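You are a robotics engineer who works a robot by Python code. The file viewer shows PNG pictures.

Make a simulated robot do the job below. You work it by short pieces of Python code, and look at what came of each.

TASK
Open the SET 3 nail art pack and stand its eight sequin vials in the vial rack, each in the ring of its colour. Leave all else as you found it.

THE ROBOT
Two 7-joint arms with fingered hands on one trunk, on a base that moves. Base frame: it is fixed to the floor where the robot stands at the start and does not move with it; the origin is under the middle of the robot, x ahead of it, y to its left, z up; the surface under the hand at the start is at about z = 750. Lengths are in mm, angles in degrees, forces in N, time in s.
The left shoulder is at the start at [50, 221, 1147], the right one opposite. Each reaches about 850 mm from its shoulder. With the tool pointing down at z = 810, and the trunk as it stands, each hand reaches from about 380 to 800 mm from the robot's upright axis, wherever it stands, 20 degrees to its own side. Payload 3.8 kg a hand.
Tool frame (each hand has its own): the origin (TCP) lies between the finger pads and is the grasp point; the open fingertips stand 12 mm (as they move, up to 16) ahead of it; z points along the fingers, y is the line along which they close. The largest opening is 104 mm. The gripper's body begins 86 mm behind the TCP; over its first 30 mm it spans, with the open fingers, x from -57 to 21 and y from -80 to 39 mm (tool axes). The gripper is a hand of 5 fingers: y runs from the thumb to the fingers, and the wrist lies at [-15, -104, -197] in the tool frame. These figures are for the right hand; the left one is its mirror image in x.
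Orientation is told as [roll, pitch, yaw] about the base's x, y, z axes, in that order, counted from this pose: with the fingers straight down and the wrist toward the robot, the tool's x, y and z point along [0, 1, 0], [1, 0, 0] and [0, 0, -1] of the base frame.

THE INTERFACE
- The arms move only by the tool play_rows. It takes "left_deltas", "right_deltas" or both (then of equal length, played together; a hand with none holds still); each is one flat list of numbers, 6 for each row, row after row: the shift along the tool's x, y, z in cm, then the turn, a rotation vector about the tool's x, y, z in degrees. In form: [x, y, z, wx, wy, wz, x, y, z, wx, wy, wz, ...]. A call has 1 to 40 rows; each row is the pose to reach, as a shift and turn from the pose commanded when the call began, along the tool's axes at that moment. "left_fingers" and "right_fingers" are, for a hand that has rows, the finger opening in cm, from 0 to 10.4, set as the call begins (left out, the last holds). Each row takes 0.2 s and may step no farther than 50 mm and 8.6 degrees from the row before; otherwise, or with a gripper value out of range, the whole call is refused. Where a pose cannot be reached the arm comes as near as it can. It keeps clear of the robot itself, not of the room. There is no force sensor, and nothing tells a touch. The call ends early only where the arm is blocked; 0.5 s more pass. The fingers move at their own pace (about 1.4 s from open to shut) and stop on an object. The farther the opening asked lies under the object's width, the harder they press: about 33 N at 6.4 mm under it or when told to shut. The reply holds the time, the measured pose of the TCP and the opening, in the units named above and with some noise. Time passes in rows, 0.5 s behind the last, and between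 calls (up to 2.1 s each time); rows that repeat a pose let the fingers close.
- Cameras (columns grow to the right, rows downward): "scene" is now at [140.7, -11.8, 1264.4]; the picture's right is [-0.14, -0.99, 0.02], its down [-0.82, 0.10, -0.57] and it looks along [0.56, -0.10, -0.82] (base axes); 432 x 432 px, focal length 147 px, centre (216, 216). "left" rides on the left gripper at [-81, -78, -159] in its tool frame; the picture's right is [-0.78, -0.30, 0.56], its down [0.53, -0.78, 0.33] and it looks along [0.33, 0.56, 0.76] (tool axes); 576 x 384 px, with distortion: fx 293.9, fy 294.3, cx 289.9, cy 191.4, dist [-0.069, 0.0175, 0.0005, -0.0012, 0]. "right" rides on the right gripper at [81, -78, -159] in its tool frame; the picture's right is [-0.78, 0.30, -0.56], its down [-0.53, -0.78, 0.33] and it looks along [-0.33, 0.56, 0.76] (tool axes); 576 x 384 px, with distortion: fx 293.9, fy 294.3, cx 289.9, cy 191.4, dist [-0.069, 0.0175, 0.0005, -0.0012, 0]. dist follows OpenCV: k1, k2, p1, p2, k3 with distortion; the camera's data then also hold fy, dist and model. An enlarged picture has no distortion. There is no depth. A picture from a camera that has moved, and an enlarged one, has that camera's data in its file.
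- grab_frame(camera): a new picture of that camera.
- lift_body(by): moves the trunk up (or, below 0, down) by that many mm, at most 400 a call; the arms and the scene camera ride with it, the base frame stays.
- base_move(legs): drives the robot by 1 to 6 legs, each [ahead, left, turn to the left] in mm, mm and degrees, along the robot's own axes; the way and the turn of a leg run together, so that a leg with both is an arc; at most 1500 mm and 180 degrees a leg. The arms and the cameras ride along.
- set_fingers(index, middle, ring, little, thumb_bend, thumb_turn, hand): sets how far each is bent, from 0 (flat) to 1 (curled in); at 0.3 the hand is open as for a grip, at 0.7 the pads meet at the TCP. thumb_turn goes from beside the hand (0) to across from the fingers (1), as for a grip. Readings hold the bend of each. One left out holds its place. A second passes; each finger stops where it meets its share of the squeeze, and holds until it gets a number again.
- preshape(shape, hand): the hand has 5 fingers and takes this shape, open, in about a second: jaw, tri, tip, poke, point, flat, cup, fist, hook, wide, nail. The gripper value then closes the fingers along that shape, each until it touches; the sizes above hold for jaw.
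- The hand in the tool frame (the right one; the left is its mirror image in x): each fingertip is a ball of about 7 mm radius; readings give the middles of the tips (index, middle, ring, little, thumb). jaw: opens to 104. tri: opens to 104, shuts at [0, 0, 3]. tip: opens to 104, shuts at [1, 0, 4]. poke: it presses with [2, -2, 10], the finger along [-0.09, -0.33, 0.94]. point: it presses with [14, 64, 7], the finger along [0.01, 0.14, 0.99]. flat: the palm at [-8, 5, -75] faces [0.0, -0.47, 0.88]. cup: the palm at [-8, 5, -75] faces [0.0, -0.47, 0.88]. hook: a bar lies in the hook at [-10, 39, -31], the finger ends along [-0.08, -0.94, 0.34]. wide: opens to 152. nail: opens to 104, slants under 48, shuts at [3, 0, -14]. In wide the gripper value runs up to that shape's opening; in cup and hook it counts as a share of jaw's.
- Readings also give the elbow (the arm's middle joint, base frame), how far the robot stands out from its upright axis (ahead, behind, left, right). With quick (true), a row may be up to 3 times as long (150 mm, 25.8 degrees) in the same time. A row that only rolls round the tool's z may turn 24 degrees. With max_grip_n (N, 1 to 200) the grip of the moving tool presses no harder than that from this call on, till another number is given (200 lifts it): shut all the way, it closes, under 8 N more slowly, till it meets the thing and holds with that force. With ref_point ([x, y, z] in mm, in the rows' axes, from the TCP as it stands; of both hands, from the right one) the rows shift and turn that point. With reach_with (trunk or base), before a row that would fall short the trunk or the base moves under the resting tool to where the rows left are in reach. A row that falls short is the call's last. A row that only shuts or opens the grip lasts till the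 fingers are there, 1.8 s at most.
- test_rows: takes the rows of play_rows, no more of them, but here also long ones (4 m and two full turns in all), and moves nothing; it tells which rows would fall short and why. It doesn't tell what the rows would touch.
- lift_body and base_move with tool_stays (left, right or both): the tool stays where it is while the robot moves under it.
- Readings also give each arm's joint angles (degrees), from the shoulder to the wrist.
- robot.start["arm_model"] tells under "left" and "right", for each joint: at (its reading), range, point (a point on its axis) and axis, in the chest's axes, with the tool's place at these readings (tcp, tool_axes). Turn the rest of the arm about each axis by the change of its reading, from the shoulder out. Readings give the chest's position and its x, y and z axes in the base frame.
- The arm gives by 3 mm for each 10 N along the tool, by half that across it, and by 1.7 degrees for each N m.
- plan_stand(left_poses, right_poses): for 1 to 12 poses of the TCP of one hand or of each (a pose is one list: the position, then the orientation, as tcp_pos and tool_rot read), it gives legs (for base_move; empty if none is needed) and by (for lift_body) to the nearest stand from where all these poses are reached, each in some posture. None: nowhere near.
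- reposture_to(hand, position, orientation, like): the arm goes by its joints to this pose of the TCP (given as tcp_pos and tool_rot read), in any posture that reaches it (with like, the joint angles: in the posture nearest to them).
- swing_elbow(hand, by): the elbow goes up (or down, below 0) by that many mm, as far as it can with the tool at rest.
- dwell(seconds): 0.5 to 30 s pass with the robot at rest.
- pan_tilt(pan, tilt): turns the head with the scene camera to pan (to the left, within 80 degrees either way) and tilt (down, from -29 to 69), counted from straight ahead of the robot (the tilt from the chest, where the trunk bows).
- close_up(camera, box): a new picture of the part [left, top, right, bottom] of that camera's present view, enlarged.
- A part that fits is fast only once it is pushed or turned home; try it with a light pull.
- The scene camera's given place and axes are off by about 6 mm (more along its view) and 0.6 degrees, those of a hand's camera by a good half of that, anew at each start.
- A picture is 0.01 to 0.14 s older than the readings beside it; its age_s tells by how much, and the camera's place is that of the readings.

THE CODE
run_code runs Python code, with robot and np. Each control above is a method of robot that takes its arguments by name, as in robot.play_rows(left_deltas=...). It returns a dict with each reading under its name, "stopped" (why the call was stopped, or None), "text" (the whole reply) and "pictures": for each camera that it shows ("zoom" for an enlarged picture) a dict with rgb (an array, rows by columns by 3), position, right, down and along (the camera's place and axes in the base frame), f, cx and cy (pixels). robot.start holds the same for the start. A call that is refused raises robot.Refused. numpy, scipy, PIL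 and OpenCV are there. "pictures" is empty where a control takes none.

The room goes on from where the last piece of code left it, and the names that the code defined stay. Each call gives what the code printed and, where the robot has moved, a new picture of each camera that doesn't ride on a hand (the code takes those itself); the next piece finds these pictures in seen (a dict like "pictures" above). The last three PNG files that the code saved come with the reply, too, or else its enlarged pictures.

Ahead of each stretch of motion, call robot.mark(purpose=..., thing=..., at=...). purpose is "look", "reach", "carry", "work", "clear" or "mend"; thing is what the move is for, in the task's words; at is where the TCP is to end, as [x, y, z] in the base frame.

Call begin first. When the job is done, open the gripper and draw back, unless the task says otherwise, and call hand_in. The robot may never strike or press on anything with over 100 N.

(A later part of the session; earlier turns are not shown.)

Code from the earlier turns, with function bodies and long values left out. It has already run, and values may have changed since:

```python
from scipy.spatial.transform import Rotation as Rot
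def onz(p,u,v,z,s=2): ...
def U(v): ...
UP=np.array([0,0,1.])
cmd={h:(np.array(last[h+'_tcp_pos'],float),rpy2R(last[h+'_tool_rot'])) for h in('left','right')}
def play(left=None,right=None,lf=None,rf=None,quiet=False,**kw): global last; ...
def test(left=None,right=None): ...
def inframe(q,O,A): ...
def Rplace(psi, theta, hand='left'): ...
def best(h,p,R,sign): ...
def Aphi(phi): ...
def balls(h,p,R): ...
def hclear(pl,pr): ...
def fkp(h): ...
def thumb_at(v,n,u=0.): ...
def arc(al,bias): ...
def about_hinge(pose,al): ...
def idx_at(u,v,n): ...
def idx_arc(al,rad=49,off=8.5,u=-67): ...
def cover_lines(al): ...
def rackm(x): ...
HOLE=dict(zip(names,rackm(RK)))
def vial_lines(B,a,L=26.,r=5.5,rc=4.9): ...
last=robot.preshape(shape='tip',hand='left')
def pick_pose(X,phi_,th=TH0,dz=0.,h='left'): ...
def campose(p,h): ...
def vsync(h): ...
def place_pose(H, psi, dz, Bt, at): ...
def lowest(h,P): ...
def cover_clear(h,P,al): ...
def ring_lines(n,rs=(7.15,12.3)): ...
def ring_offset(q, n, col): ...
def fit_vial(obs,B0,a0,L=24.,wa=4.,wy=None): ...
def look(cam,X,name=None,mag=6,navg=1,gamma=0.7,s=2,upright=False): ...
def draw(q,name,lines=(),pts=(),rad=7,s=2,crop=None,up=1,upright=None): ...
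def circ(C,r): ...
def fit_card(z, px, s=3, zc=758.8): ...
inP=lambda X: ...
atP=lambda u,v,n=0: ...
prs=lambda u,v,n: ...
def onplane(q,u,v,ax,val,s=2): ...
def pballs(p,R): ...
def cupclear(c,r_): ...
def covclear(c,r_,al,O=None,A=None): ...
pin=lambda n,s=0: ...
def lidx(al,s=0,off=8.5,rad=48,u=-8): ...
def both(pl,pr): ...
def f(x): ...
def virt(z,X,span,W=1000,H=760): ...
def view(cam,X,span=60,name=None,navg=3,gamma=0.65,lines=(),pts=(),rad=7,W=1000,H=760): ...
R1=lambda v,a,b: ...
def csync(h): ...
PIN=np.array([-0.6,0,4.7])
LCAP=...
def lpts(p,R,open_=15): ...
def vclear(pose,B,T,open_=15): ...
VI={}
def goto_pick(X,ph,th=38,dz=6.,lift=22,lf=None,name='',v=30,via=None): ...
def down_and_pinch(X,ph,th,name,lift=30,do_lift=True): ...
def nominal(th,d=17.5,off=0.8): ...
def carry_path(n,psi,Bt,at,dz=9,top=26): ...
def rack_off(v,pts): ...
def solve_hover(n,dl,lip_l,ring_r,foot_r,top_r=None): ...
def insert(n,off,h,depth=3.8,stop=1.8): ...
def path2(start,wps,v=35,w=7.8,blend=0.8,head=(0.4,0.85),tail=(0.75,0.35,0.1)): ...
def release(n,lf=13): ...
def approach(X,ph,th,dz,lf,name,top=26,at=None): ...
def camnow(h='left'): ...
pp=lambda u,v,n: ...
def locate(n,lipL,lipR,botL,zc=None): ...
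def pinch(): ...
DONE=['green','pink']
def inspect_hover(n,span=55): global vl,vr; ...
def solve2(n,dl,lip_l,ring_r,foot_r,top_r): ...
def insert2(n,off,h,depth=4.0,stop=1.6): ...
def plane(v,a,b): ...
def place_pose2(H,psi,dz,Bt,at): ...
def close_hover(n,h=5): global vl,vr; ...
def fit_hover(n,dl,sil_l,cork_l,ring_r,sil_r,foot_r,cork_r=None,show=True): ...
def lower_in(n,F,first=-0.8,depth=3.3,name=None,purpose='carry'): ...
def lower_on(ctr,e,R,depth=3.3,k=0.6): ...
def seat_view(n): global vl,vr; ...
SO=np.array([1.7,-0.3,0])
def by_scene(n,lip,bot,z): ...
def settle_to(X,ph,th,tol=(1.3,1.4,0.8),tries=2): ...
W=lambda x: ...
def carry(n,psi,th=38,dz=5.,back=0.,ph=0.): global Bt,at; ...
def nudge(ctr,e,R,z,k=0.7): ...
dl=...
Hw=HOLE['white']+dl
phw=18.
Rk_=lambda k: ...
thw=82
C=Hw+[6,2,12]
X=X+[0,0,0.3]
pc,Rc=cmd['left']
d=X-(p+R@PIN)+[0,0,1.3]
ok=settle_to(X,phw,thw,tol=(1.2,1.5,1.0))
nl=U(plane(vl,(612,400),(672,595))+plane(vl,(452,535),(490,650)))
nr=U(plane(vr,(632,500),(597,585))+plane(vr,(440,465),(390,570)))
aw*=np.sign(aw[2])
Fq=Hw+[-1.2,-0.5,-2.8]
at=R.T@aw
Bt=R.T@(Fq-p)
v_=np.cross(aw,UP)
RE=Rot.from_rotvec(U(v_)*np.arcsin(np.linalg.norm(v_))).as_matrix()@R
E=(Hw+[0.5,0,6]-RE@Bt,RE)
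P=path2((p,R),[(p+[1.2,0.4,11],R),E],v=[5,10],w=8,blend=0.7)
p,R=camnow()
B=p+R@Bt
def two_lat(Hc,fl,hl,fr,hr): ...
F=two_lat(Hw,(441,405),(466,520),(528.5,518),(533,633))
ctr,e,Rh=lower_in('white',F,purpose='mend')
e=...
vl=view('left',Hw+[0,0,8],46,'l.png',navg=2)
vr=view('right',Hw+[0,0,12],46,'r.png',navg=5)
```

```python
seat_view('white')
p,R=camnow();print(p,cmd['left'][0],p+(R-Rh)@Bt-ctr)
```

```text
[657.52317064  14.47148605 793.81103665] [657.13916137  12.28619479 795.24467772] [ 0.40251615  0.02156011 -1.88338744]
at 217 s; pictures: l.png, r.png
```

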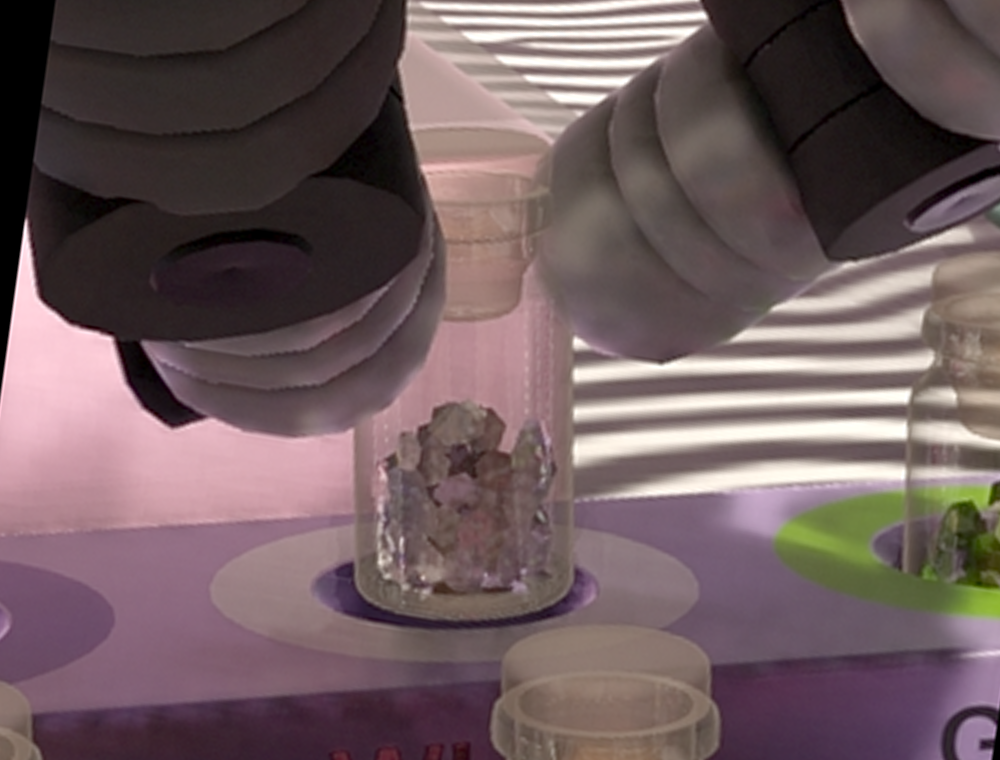

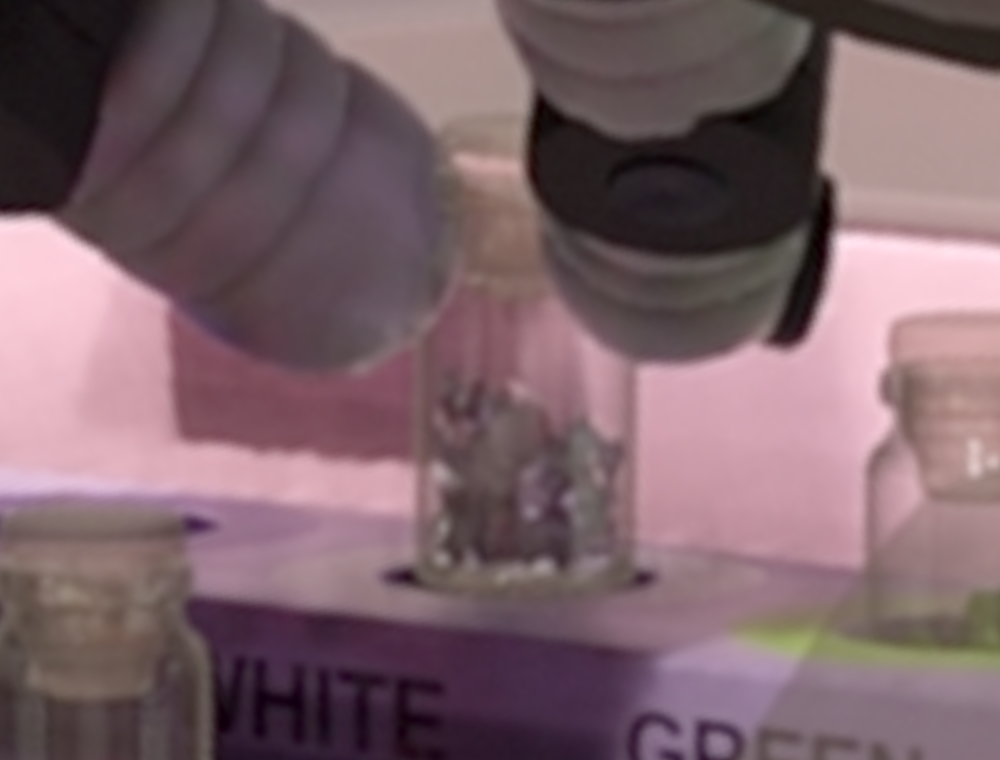

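```python
F=two_lat(HOLE['white']+[1.5,-0.7,0],(464.5,578),(455,587),(526,574),(519.5,577))
p0,R0=camnow();pc,Rc=cmd['left'];t=pc+np.array([-0.9*F[0],-0.9*F[1],-5.2])
robot.mark(purpose='carry',thing='white sequin vial',at=[float(x) for x in p0+(t-pc)])
play(left=[(pc+(t-pc)*[1,1,0.3],Rc),(pc+(t-pc)*[1,1,0.75],Rc),(t,Rc)],quiet=True)
p,R=camnow();print('moved',(p+R@Bt-p0-R0@Bt).round(2),last['left_finger_gap'])
seat_view('white')
```

```text
foot [-0.01 -0.48] height [0.5 0.2]
moved [-0.96  0.22 -3.64] 3.7
at 218 s; pictures: scene, l.png, r.png
```

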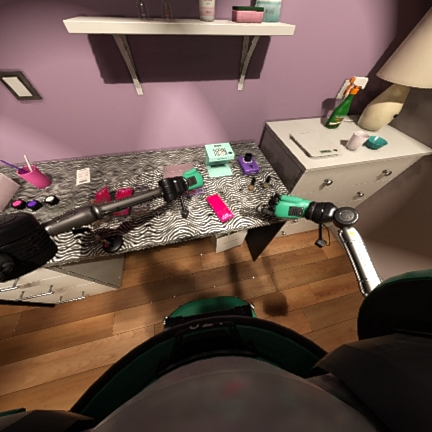

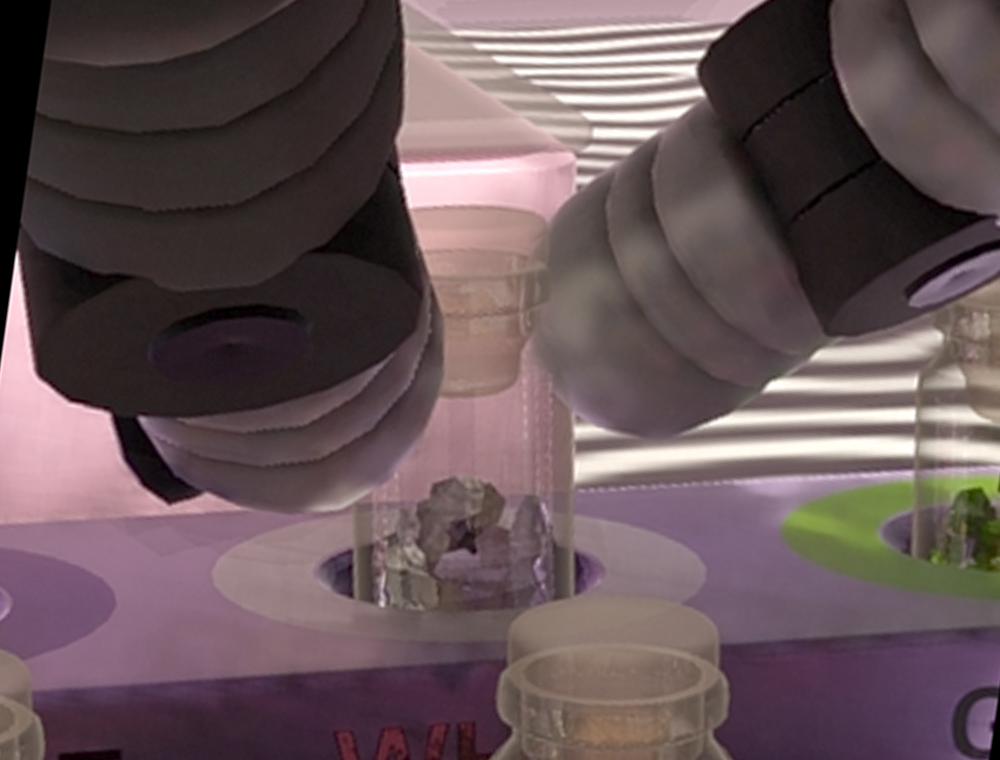

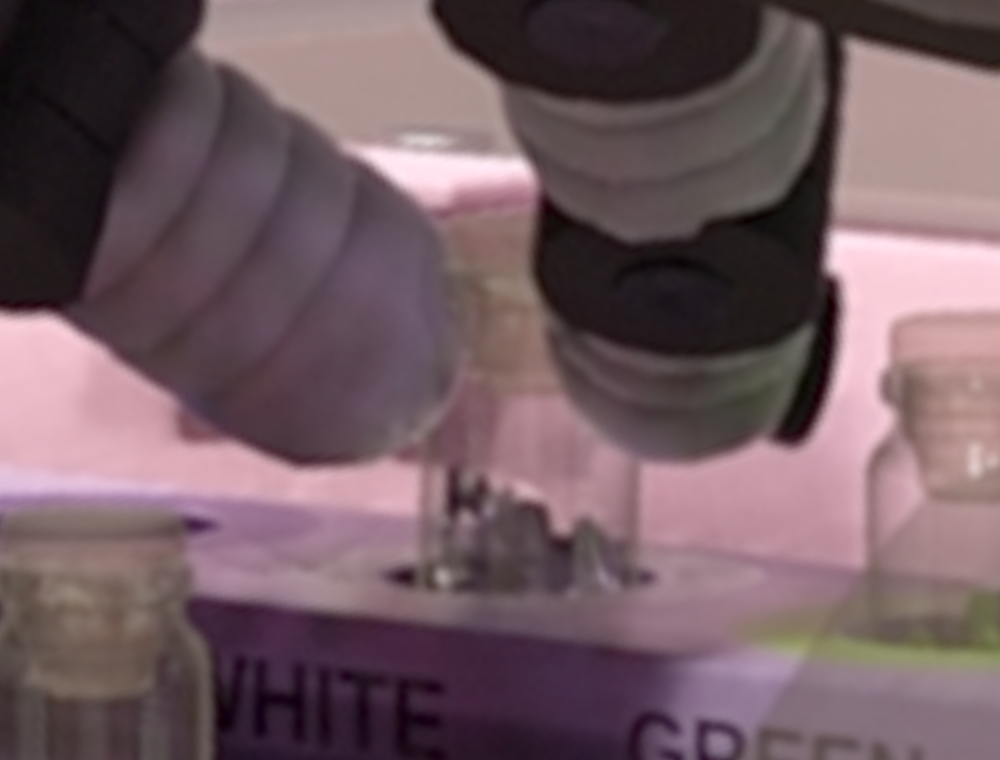

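```python
robot.mark(purpose='clear',thing='white sequin vial',at=[float(x) for x in camnow()[0]])
r=play(left=[cmd['left']],lf=15.5,quiet=True);print(r['left_finger_gap'],r['left_fingertips'][0],r['left_fingertips'][4])
seat_view('white')
```

```text
18.6 [-0.1, 14.4, 4.5] [-0.3, -16.5, 1.9]
at 220 s; pictures: scene, l.png, r.png
```

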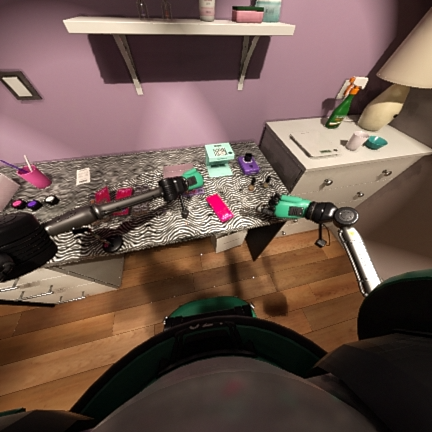

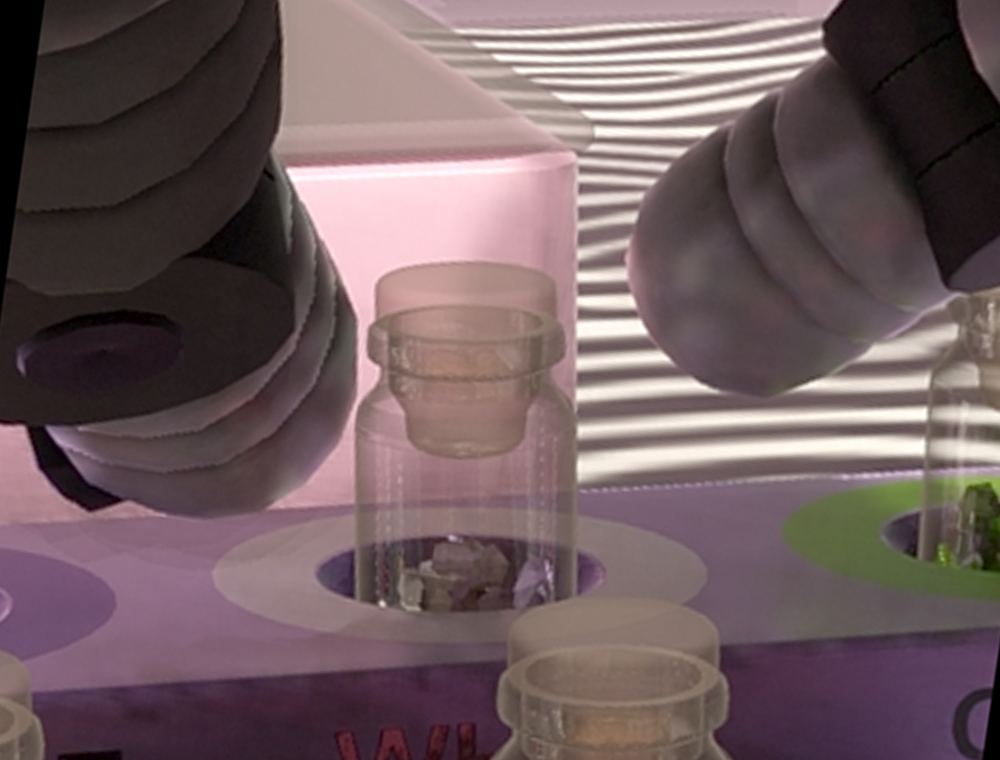

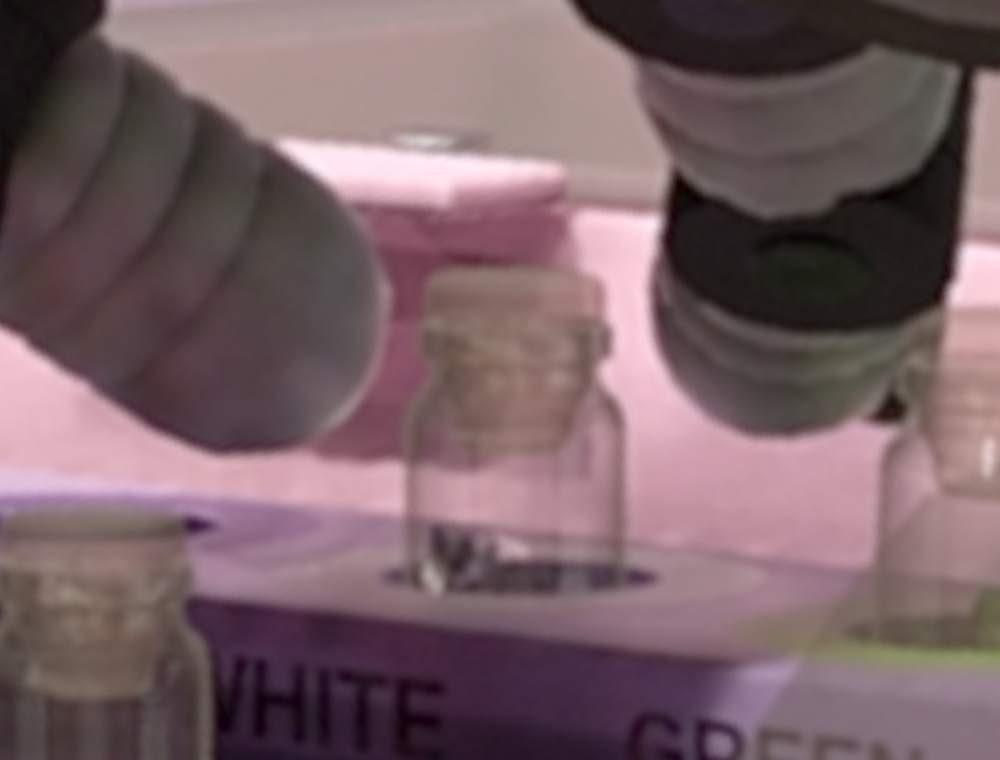

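```python
TOP={};print(DONE,VI,SO)
vs=view('scene',[500,70,755],260,'s.png',navg=8)
vr=view('right',[500,80,755],200,'r.png',navg=8)
print(last['left_tcp_pos'],last['left_tool_rot'],last['left_joint angles'],last['left_elbow'] if 'left_elbow' in last else last.keys())
```

```text
['green', 'pink', 'white', 'gold'] {'teal': (array([560.08879628, -40.11368612, 754.8       ]), array([536.92203776, -45.56724455, 754.8       ])), 'white': (array([547.47927849, -68.59995557, 764.8       ]), array([524.66351156, -75.71689165, 764.8       ])), 'gold': (array([579.92735649, -68.53366968, 765.6       ]), array([557.81100143, -77.59329654, 765.6       ])), 'silver': (array([560.74869477,  -6.07546536, 754.8       ]), array([538.49322158, -14.50955769, 754.8       ])), 'pink': (array([578.52387277, -53.34865381, 765.9       ]), array([556.34402002, -61.7005477 , 765.9       ]))} [ 1.7 -0.3  0. ]
[657.1, 13.6, 790.2] [47.4, -5.4, -73.5] [70.4, 27.5, -88.4, 79.9, 13.5, -25.9, 6.1] [291.6, 331.9, 1021.5]
at 220 s; pictures: s.png, r.png
```

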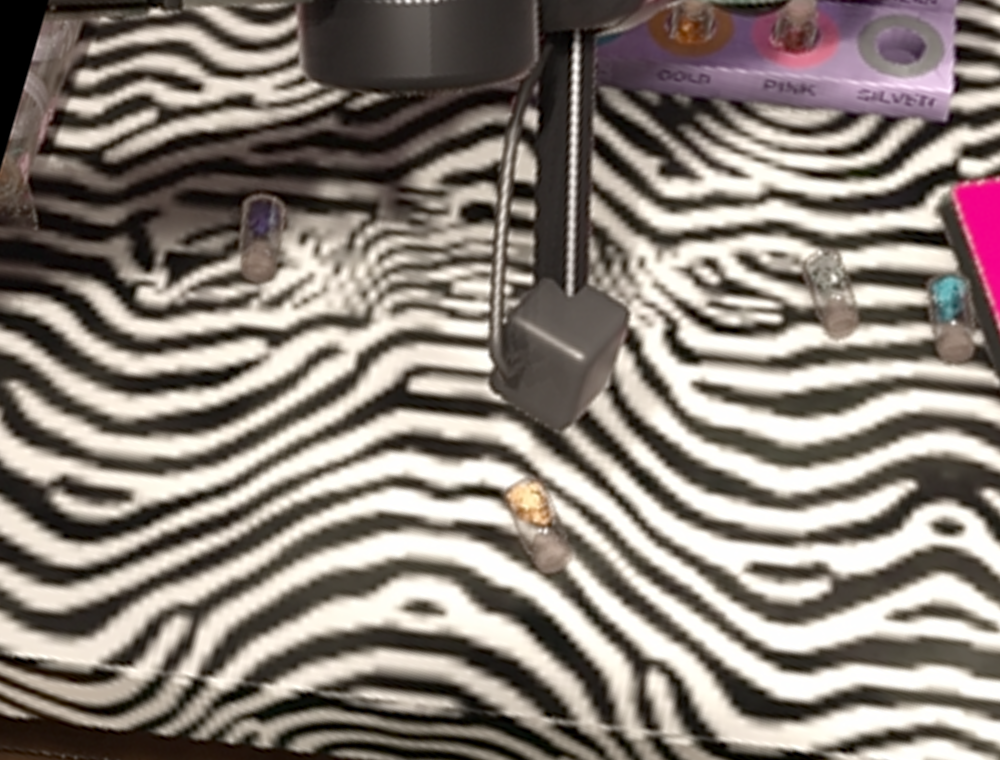

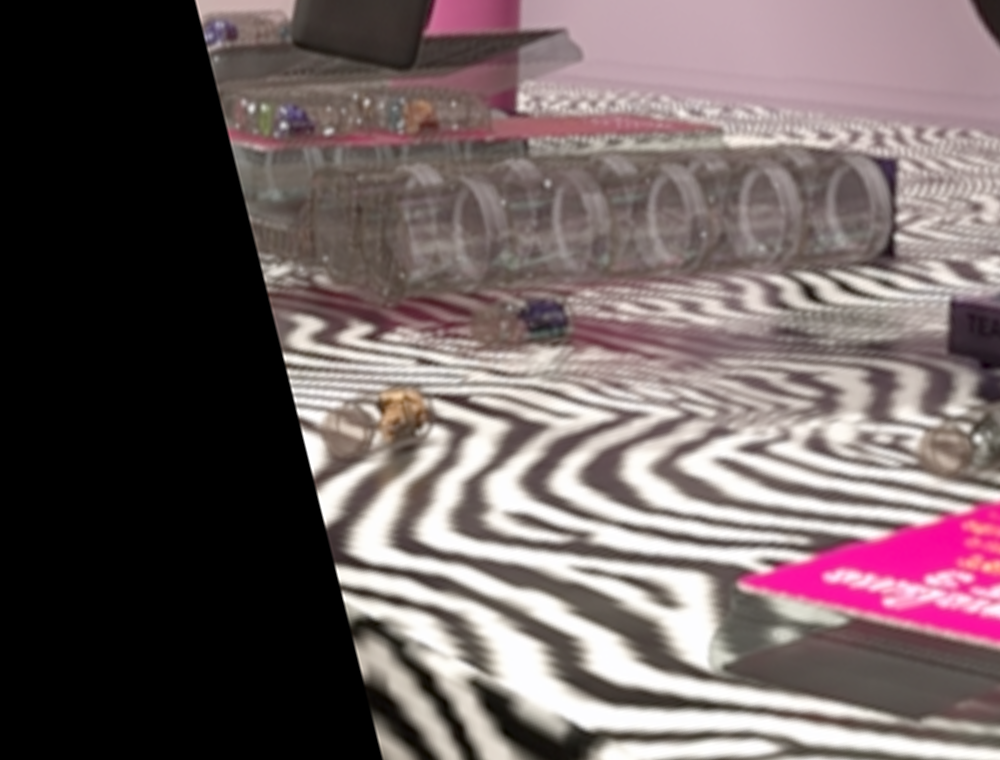

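```python
Pp=onz(vs,261,240,754.8,1);Po=onz(vs,539,525,754.8,1);print(Pp,Po)
vs_p=view('scene',Pp,70,'sp.png',navg=10)
vs_o=view('scene',Po,70,'so.png',navg=10)
vs_s=view('scene',[550,-28,755],80,'ss.png',navg=10)
```

```text
[531.76972411 143.17799495 754.8       ] [458.65259928  50.86831798 754.8       ]
at 220 s; pictures: sp.png, so.png, ss.png
```

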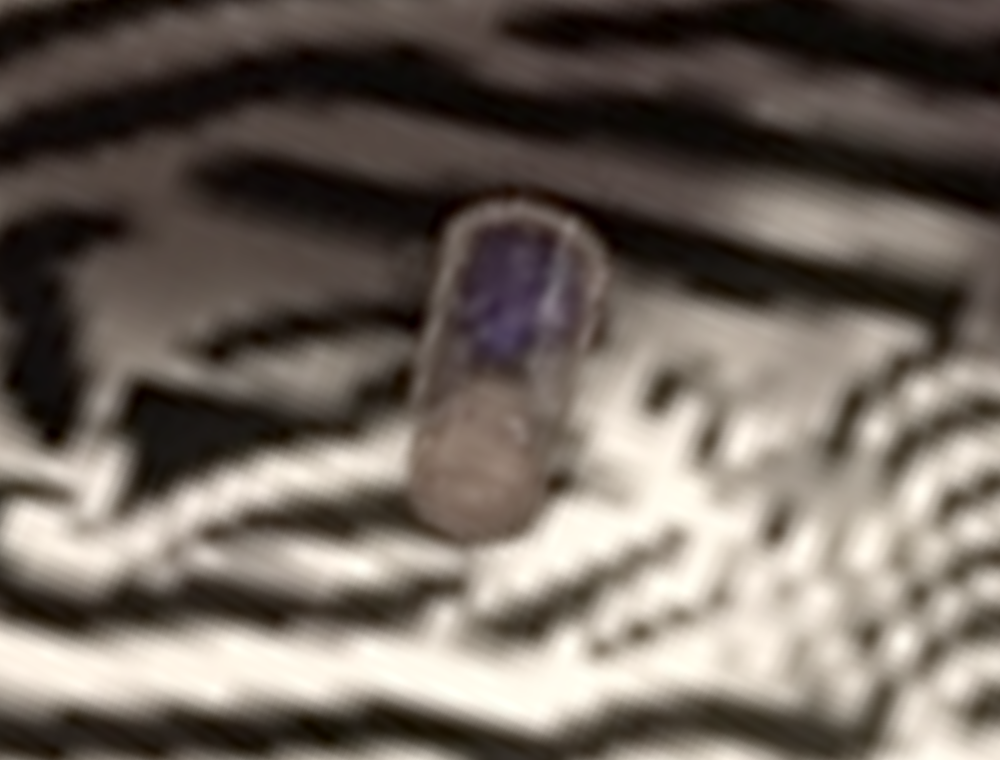

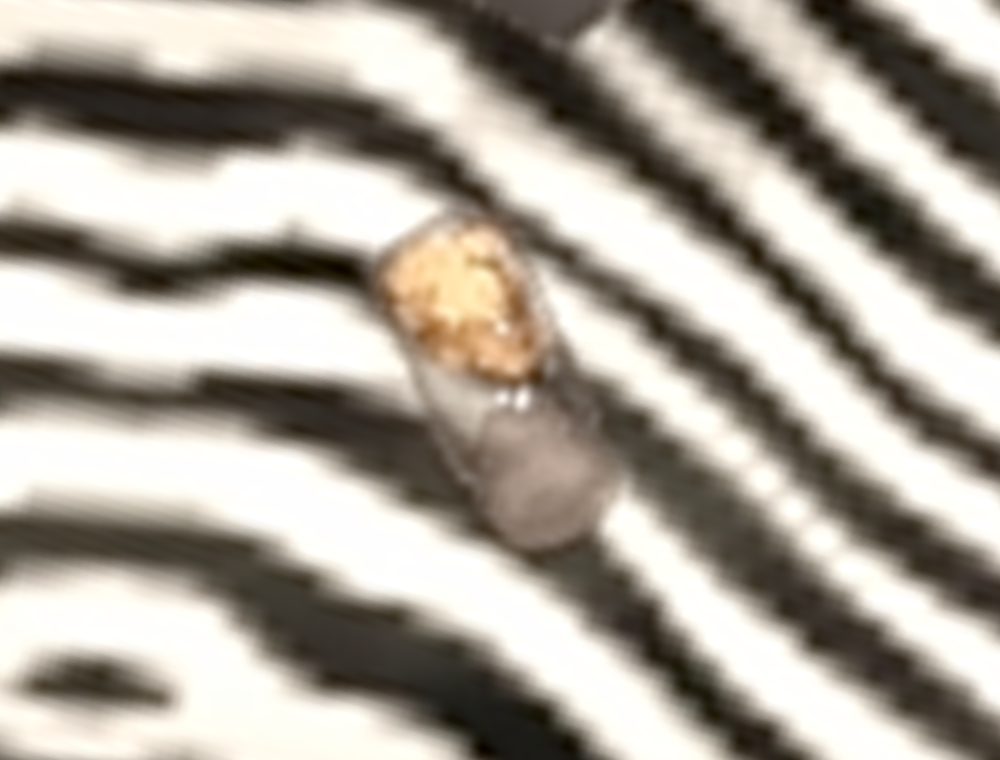

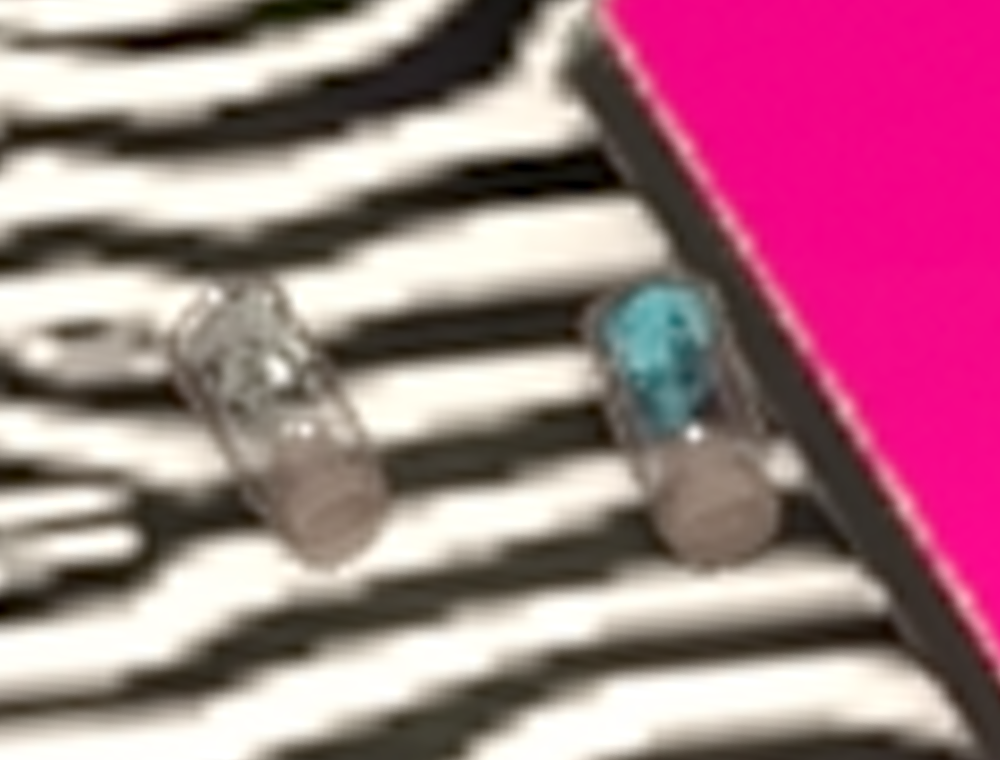

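```python
vs=vs_p;Lp,php=by_scene('purple',(474,494),(527,250),754.8)
vs=vs_o;Lo,pho=by_scene('orange',(556,503),(443,255),754.8)
vs=vs_s;Ls,phs=by_scene('silver',(335,525),(220,320),754.8);Lt,pht=by_scene('teal',(722,525),(650,318),754.8)
print(LCAP)
p,R=camnow();print(p,R.round(2))
ft=np.array(last['left_fingertips']);print(ft,(p+ft@R.T).round(1))
for k in DONE: print(k,vclear((p,R),HOLE[k]+[1.8,-0.6,0],HOLE[k]+[1.8,-0.6,15.5],17))
```

```text
purple lip [524.6 141.1 754.8] [[ 84.4 224.2  -5.7]] heading 11.7
orange lip [452.2  45.5 754.8] [[-17.3 160.7  -5.7]] heading 31.7
silver lip [539.  -14.2 754.8] [[42.5 74.  -5.7]] heading 21.8
teal lip [537.6 -44.9 754.8] [[30.3 45.8 -5.7]] heading 11.8
[((-0.6, 14.9, 4.7), (-1.7, 24.7, -8.4), 7.3), ((-1.7, 24.7, -8.4), (-3.6, 32.3, -32.1), 8.2), ((-3.6, 32.3, -32.1), (-10, 31, -79), 9.8), ((-0.6, -14.8, 4.7), (0.5, -25.7, -15), 7.8), ((0.5, -25.7, -15), (0, -38, -48), 10.5), ((0, -38, -48), (-3, -40, -85), 20), ((13, 31, -35), (10, 8, -33), 9.5), ((10, 8, -33), (8.3, -3.8, -47), 8.5), ((28, 29, -40), (26, 5, -42), 9.5), ((41, 22, -48), (38, 2, -49), 9), ((13, 31, -35), (10, 30, -80), 10), ((28, 29, -40), (27, 28, -82), 10)]
[656.33203389  14.40773069 790.41802796] [[ 0.63  0.28  0.72]
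 [ 0.26 -0.95  0.15]
 [ 0.73  0.09 -0.67]]
[[ -0.1  14.4   4.5]
 [  9.6  -2.8 -51.8]
 [ 25.7  -7.2 -56.5]
 [ 37.   -7.3 -64.1]
 [ -0.3 -16.5   1.9]] [[663.6   1.3 788.7]
 [624.1  11.9 832.1]
 [629.6  19.6 846.7]
 [631.2  21.5 860. ]
 [652.8  30.4 787.4]]
green (-1.5, 0)
pink (16.2, 3)
white (2.2, 0)
gold (8.8, 4)
at 220 s; pictures: none, as the robot has not moved
```

```python
ph=php;X=Lp+4.3*Aphi(ph)[:,0]+[0,0,1.6]
p,R=cmd['left'];tg=pick_pose(X,ph,38,7.0);Rm_=Rot.from_matrix([R,tg[1]])
P1=[(p+[-0.5,1.0,1.5],R),(p+[-2,1.5,7],R),(p+[-7,2,16],R)]
P2=path2(P1[-1],[(p+[-40,25,27],Rm_.mean([0.7,0.3]).as_matrix()),(tg[0]+[6,-8,24],Rm_.mean([0.08,0.92]).as_matrix()),tg],v=[30,38,16],blend=1.0,head=(0.7,))
P=P1+P2
pc0=camnow()[0]-p
print(len(P),[min(vclear((x[0]+pc0,x[1]),HOLE[k]+[1.8,-0.6,0],HOLE[k]+[1.8,-0.6,15.5],17)[0] for k in DONE) for x in P])
test(left=P)
robot.mark(purpose='clear',thing='white sequin vial',at=[float(x) for x in P1[-1][0]])
robot.mark(purpose='reach',thing='purple sequin vial',at=[float(x) for x in pick_pose(X,ph,38,0)[0]])
r=play(left=P)
p,R=camnow();print('pinch err',((p+R@PIN-X)@Aphi(ph)).round(1))
vl=view('left',Lp+[8,2,2],55,'l.png',navg=3,lines=vial_lines(*VI['purple']) if False else ());vr=view('right',Lp+[8,2,2],60,'r.png',navg=8)
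vs=view('scene',[640,30,775],150,'s.png',navg=4)
```

```text
12 [0.2, 2.7, 10.0, 17.8, 24.5, 33.4, 59.8, 88.9, 107.2, 113.7, 115.7, 116.2]
every row is in reach
left fingertips at the last pose, as now bent (base frame): [[532.0, 129.0, 763.0], [492.0, 139.0, 804.0], [497.0, 144.0, 820.0], [498.0, 145.0, 834.0], [525.0, 159.0, 764.0]]
t 222.6 stopped None
left [527.5, 144.1, 764.0] [51.9, -0.4, -78.3] gap 17.5 q [55.6, 59.2, -85.6, 111.2, -8.6, -24.3, 12.0] err [ 2.   2.8 -2.8] 83.5
pinch err [2.3 2.  2.7]
at 223 s; pictures: scene, l.png, r.png, s.png
```

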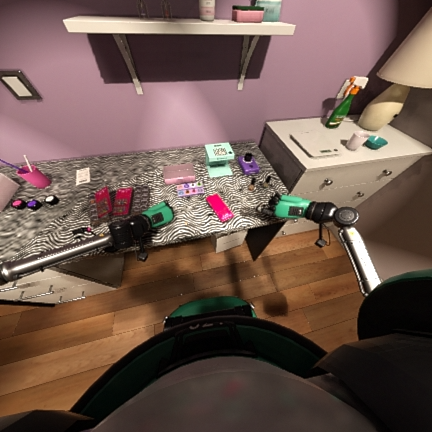

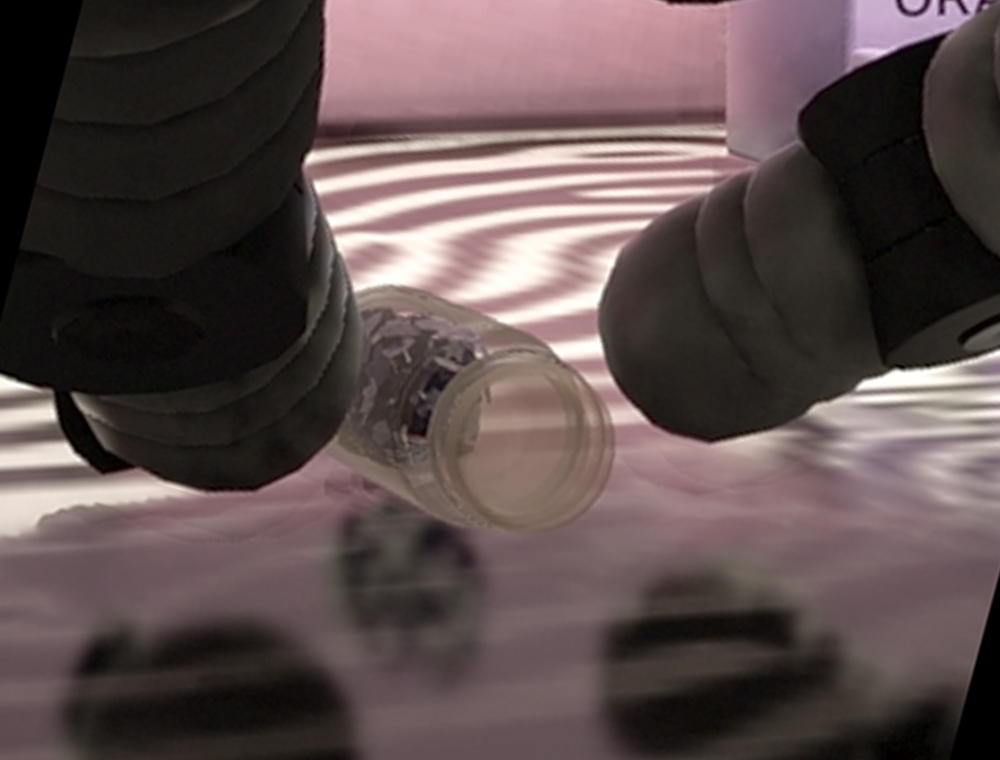

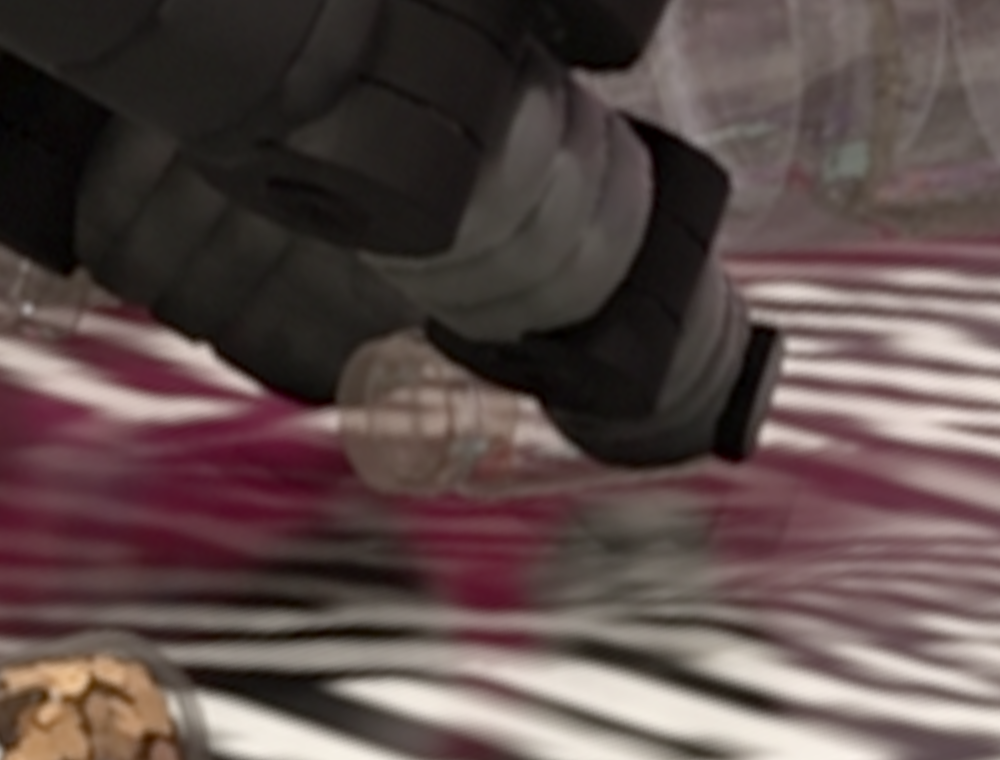

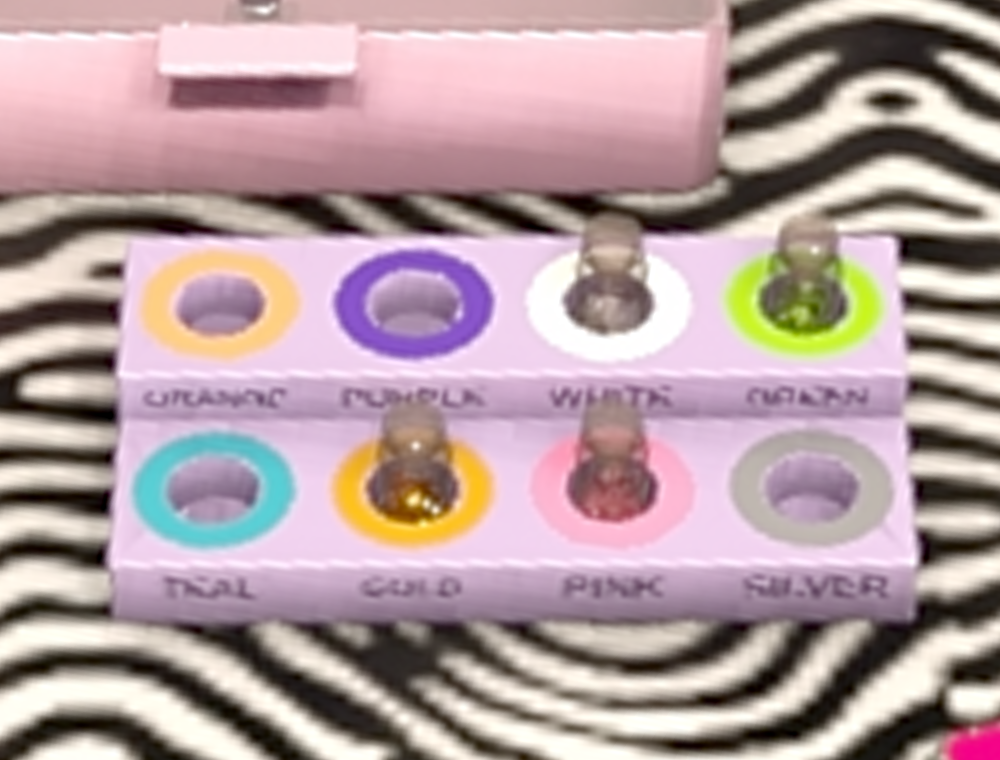

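```python
L,ph2=locate('purple',(518,440),(428,412),(395,375))
print(onz(vl,518,440,754.6,1))
p,R=camnow();print('pinch rel lip',((p+R@PIN-L)@Aphi(php)).round(1), (p+R@PIN).round(1))
```

```text
purple lip [527.8 143.1 754.8] [[ 88.1 224.9  -5.7]] [0.4, 0.4] len 18.0 heading 11.2
[526.72949374 143.29476112 754.6       ]
pinch rel lip [3.  0.7 4.3] [530.6 144.4 759.1]
at 223 s; pictures: none, as the robot has not moved
```

```python
L=np.array([527.5,143.2,754.8]);ph=11.5;X=L+4.4*Aphi(ph)[:,0]+[0,0,1.4]
p,R=camnow();pc,Rc=cmd['left'];d=X-(p+R@PIN);print(d.round(1))
play(left=[(pc+d*0.7,Rc),(pc+d,Rc)],quiet=True)
ok=settle_to(X,ph,38,tol=(1.2,1.4,0.8),tries=1);print(ok)
if ok: pinch()
vl=view('left',L+[8,2,2],55,'l.png',navg=3);vr=view('right',L+[8,2,2],60,'r.png',navg=6)
```

```text
[ 1.2 -0.3 -2.9]
  pinch err [2.  0.4 1.5]
  pinch err [-2.3 -0.9 -0.4]
False
at 224 s; pictures: scene, l.png, r.png
```

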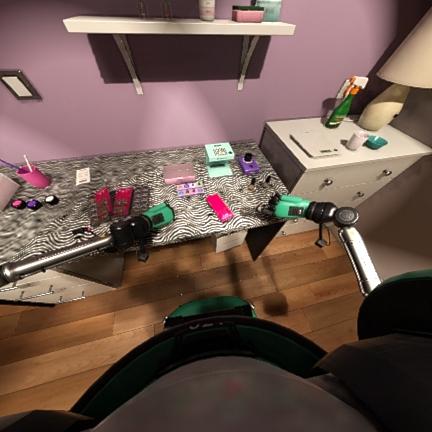

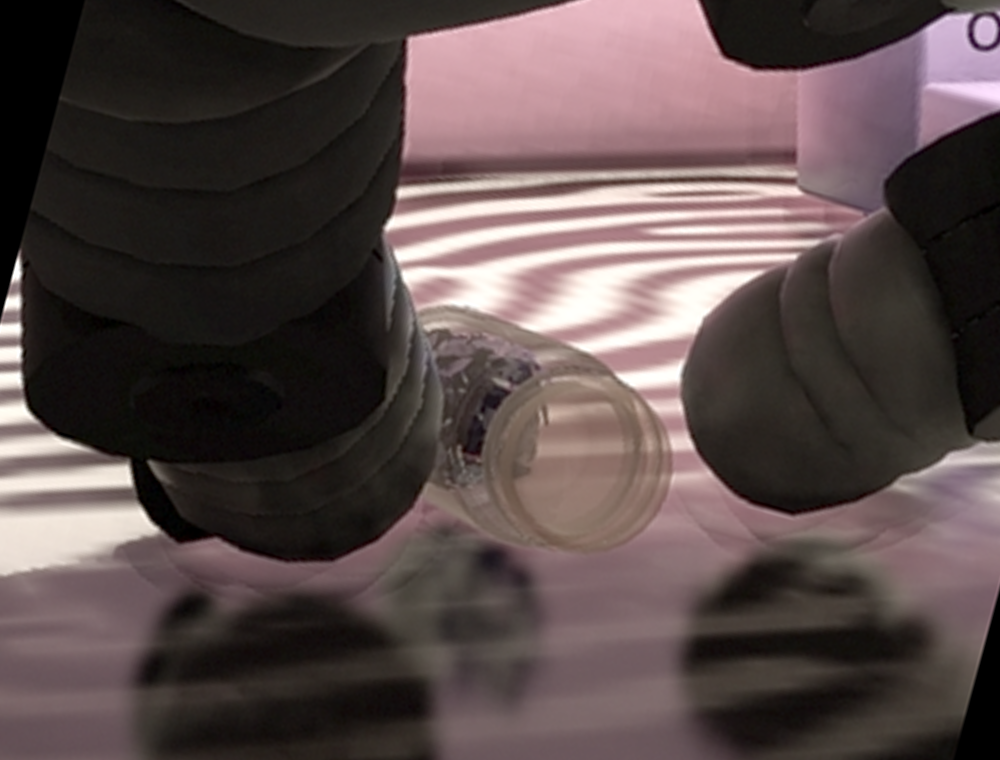

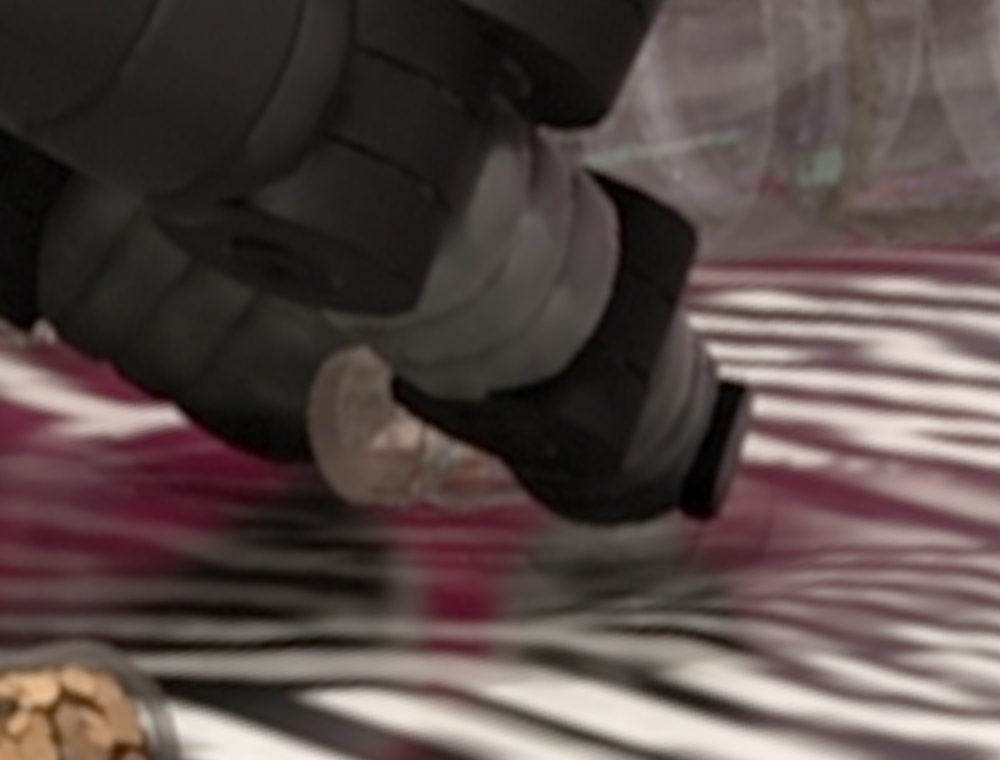

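```python
pc,Rc=cmd['left'];A=Aphi(ph);d=A@np.array([1.3,0.4,0.1])
play(left=[(pc+d,Rc)],quiet=True)
p,R=camnow();ea=(p+R@PIN-X)@A;print(ea.round(1))
if -1.1<ea[0]<2.0 and abs(ea[1])<1.8 and -1.0<ea[2]<0.9: pinch()
vl=view('left',L+[8,2,2],55,'l.png',navg=3);vr=view('right',L+[8,2,2],60,'r.png',navg=6)
```

```text
[-0.1 -1.4  0.8]
gap 9.9 [-1.1, 9.5, 4.5] [0.2, -13.3, 3.8] 225.0
at 225 s; pictures: scene, l.png, r.png
```

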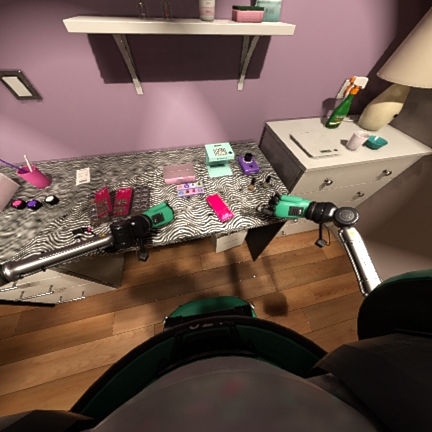

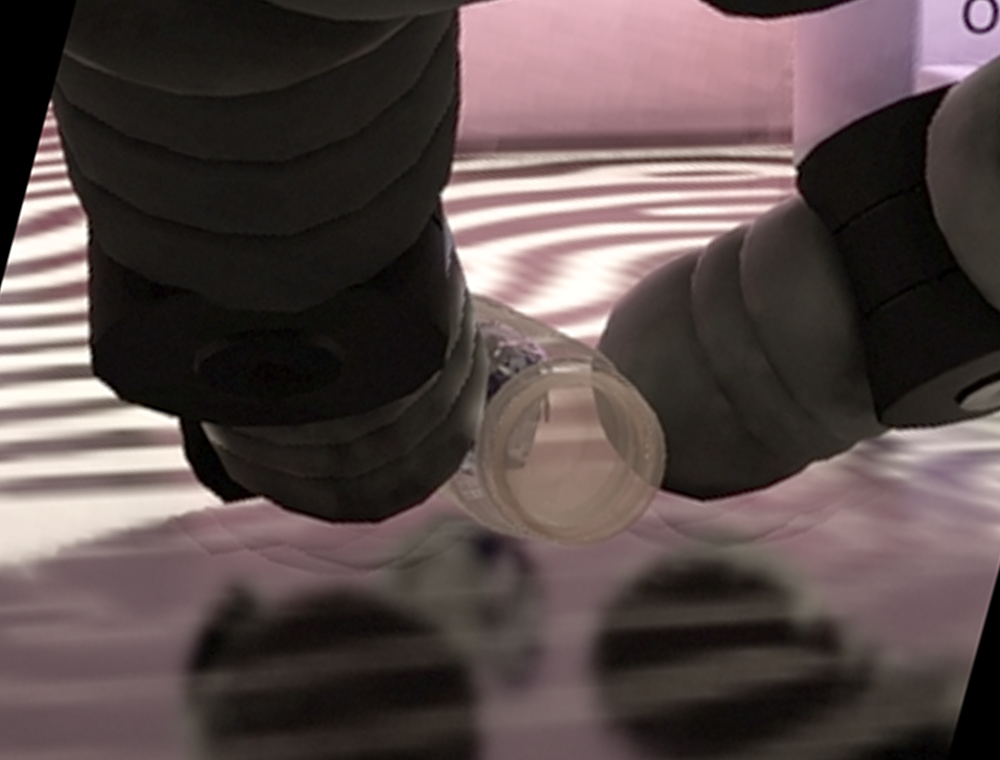

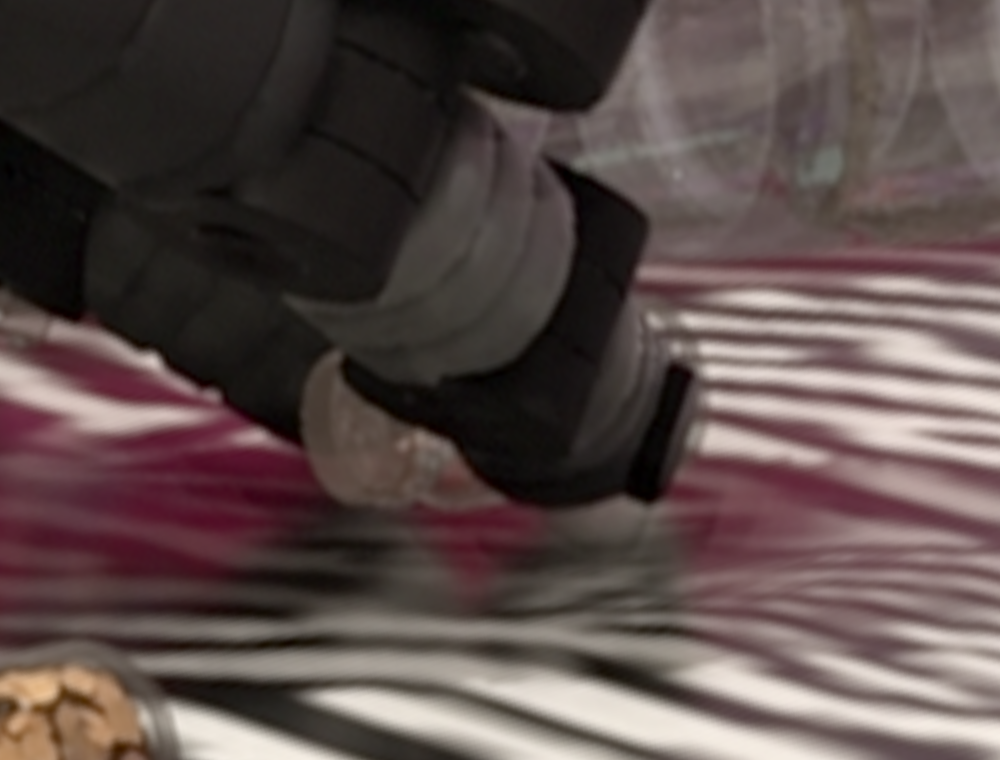

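```python
ok=carry('purple',-60,ph=ph);print(ok)
close_hover('purple')
```

```text
lifted: gap 7.9 tips apart 21.4
20 rows; least clearance to standing vials 13.4
t 230.6 stopped None
left [658.7, 48.6, 800.3] [-37.8, -0.5, 29.6] gap 0.0 q [44.9, 21.0, -46.7, 82.9, 10.1, -52.9, 90.5] err [ 2.4 -1.2  1.5] 84.3
True
model foot [ 3.4 -3.7  6.6]
at 231 s; pictures: scene, l.png, r.png
```

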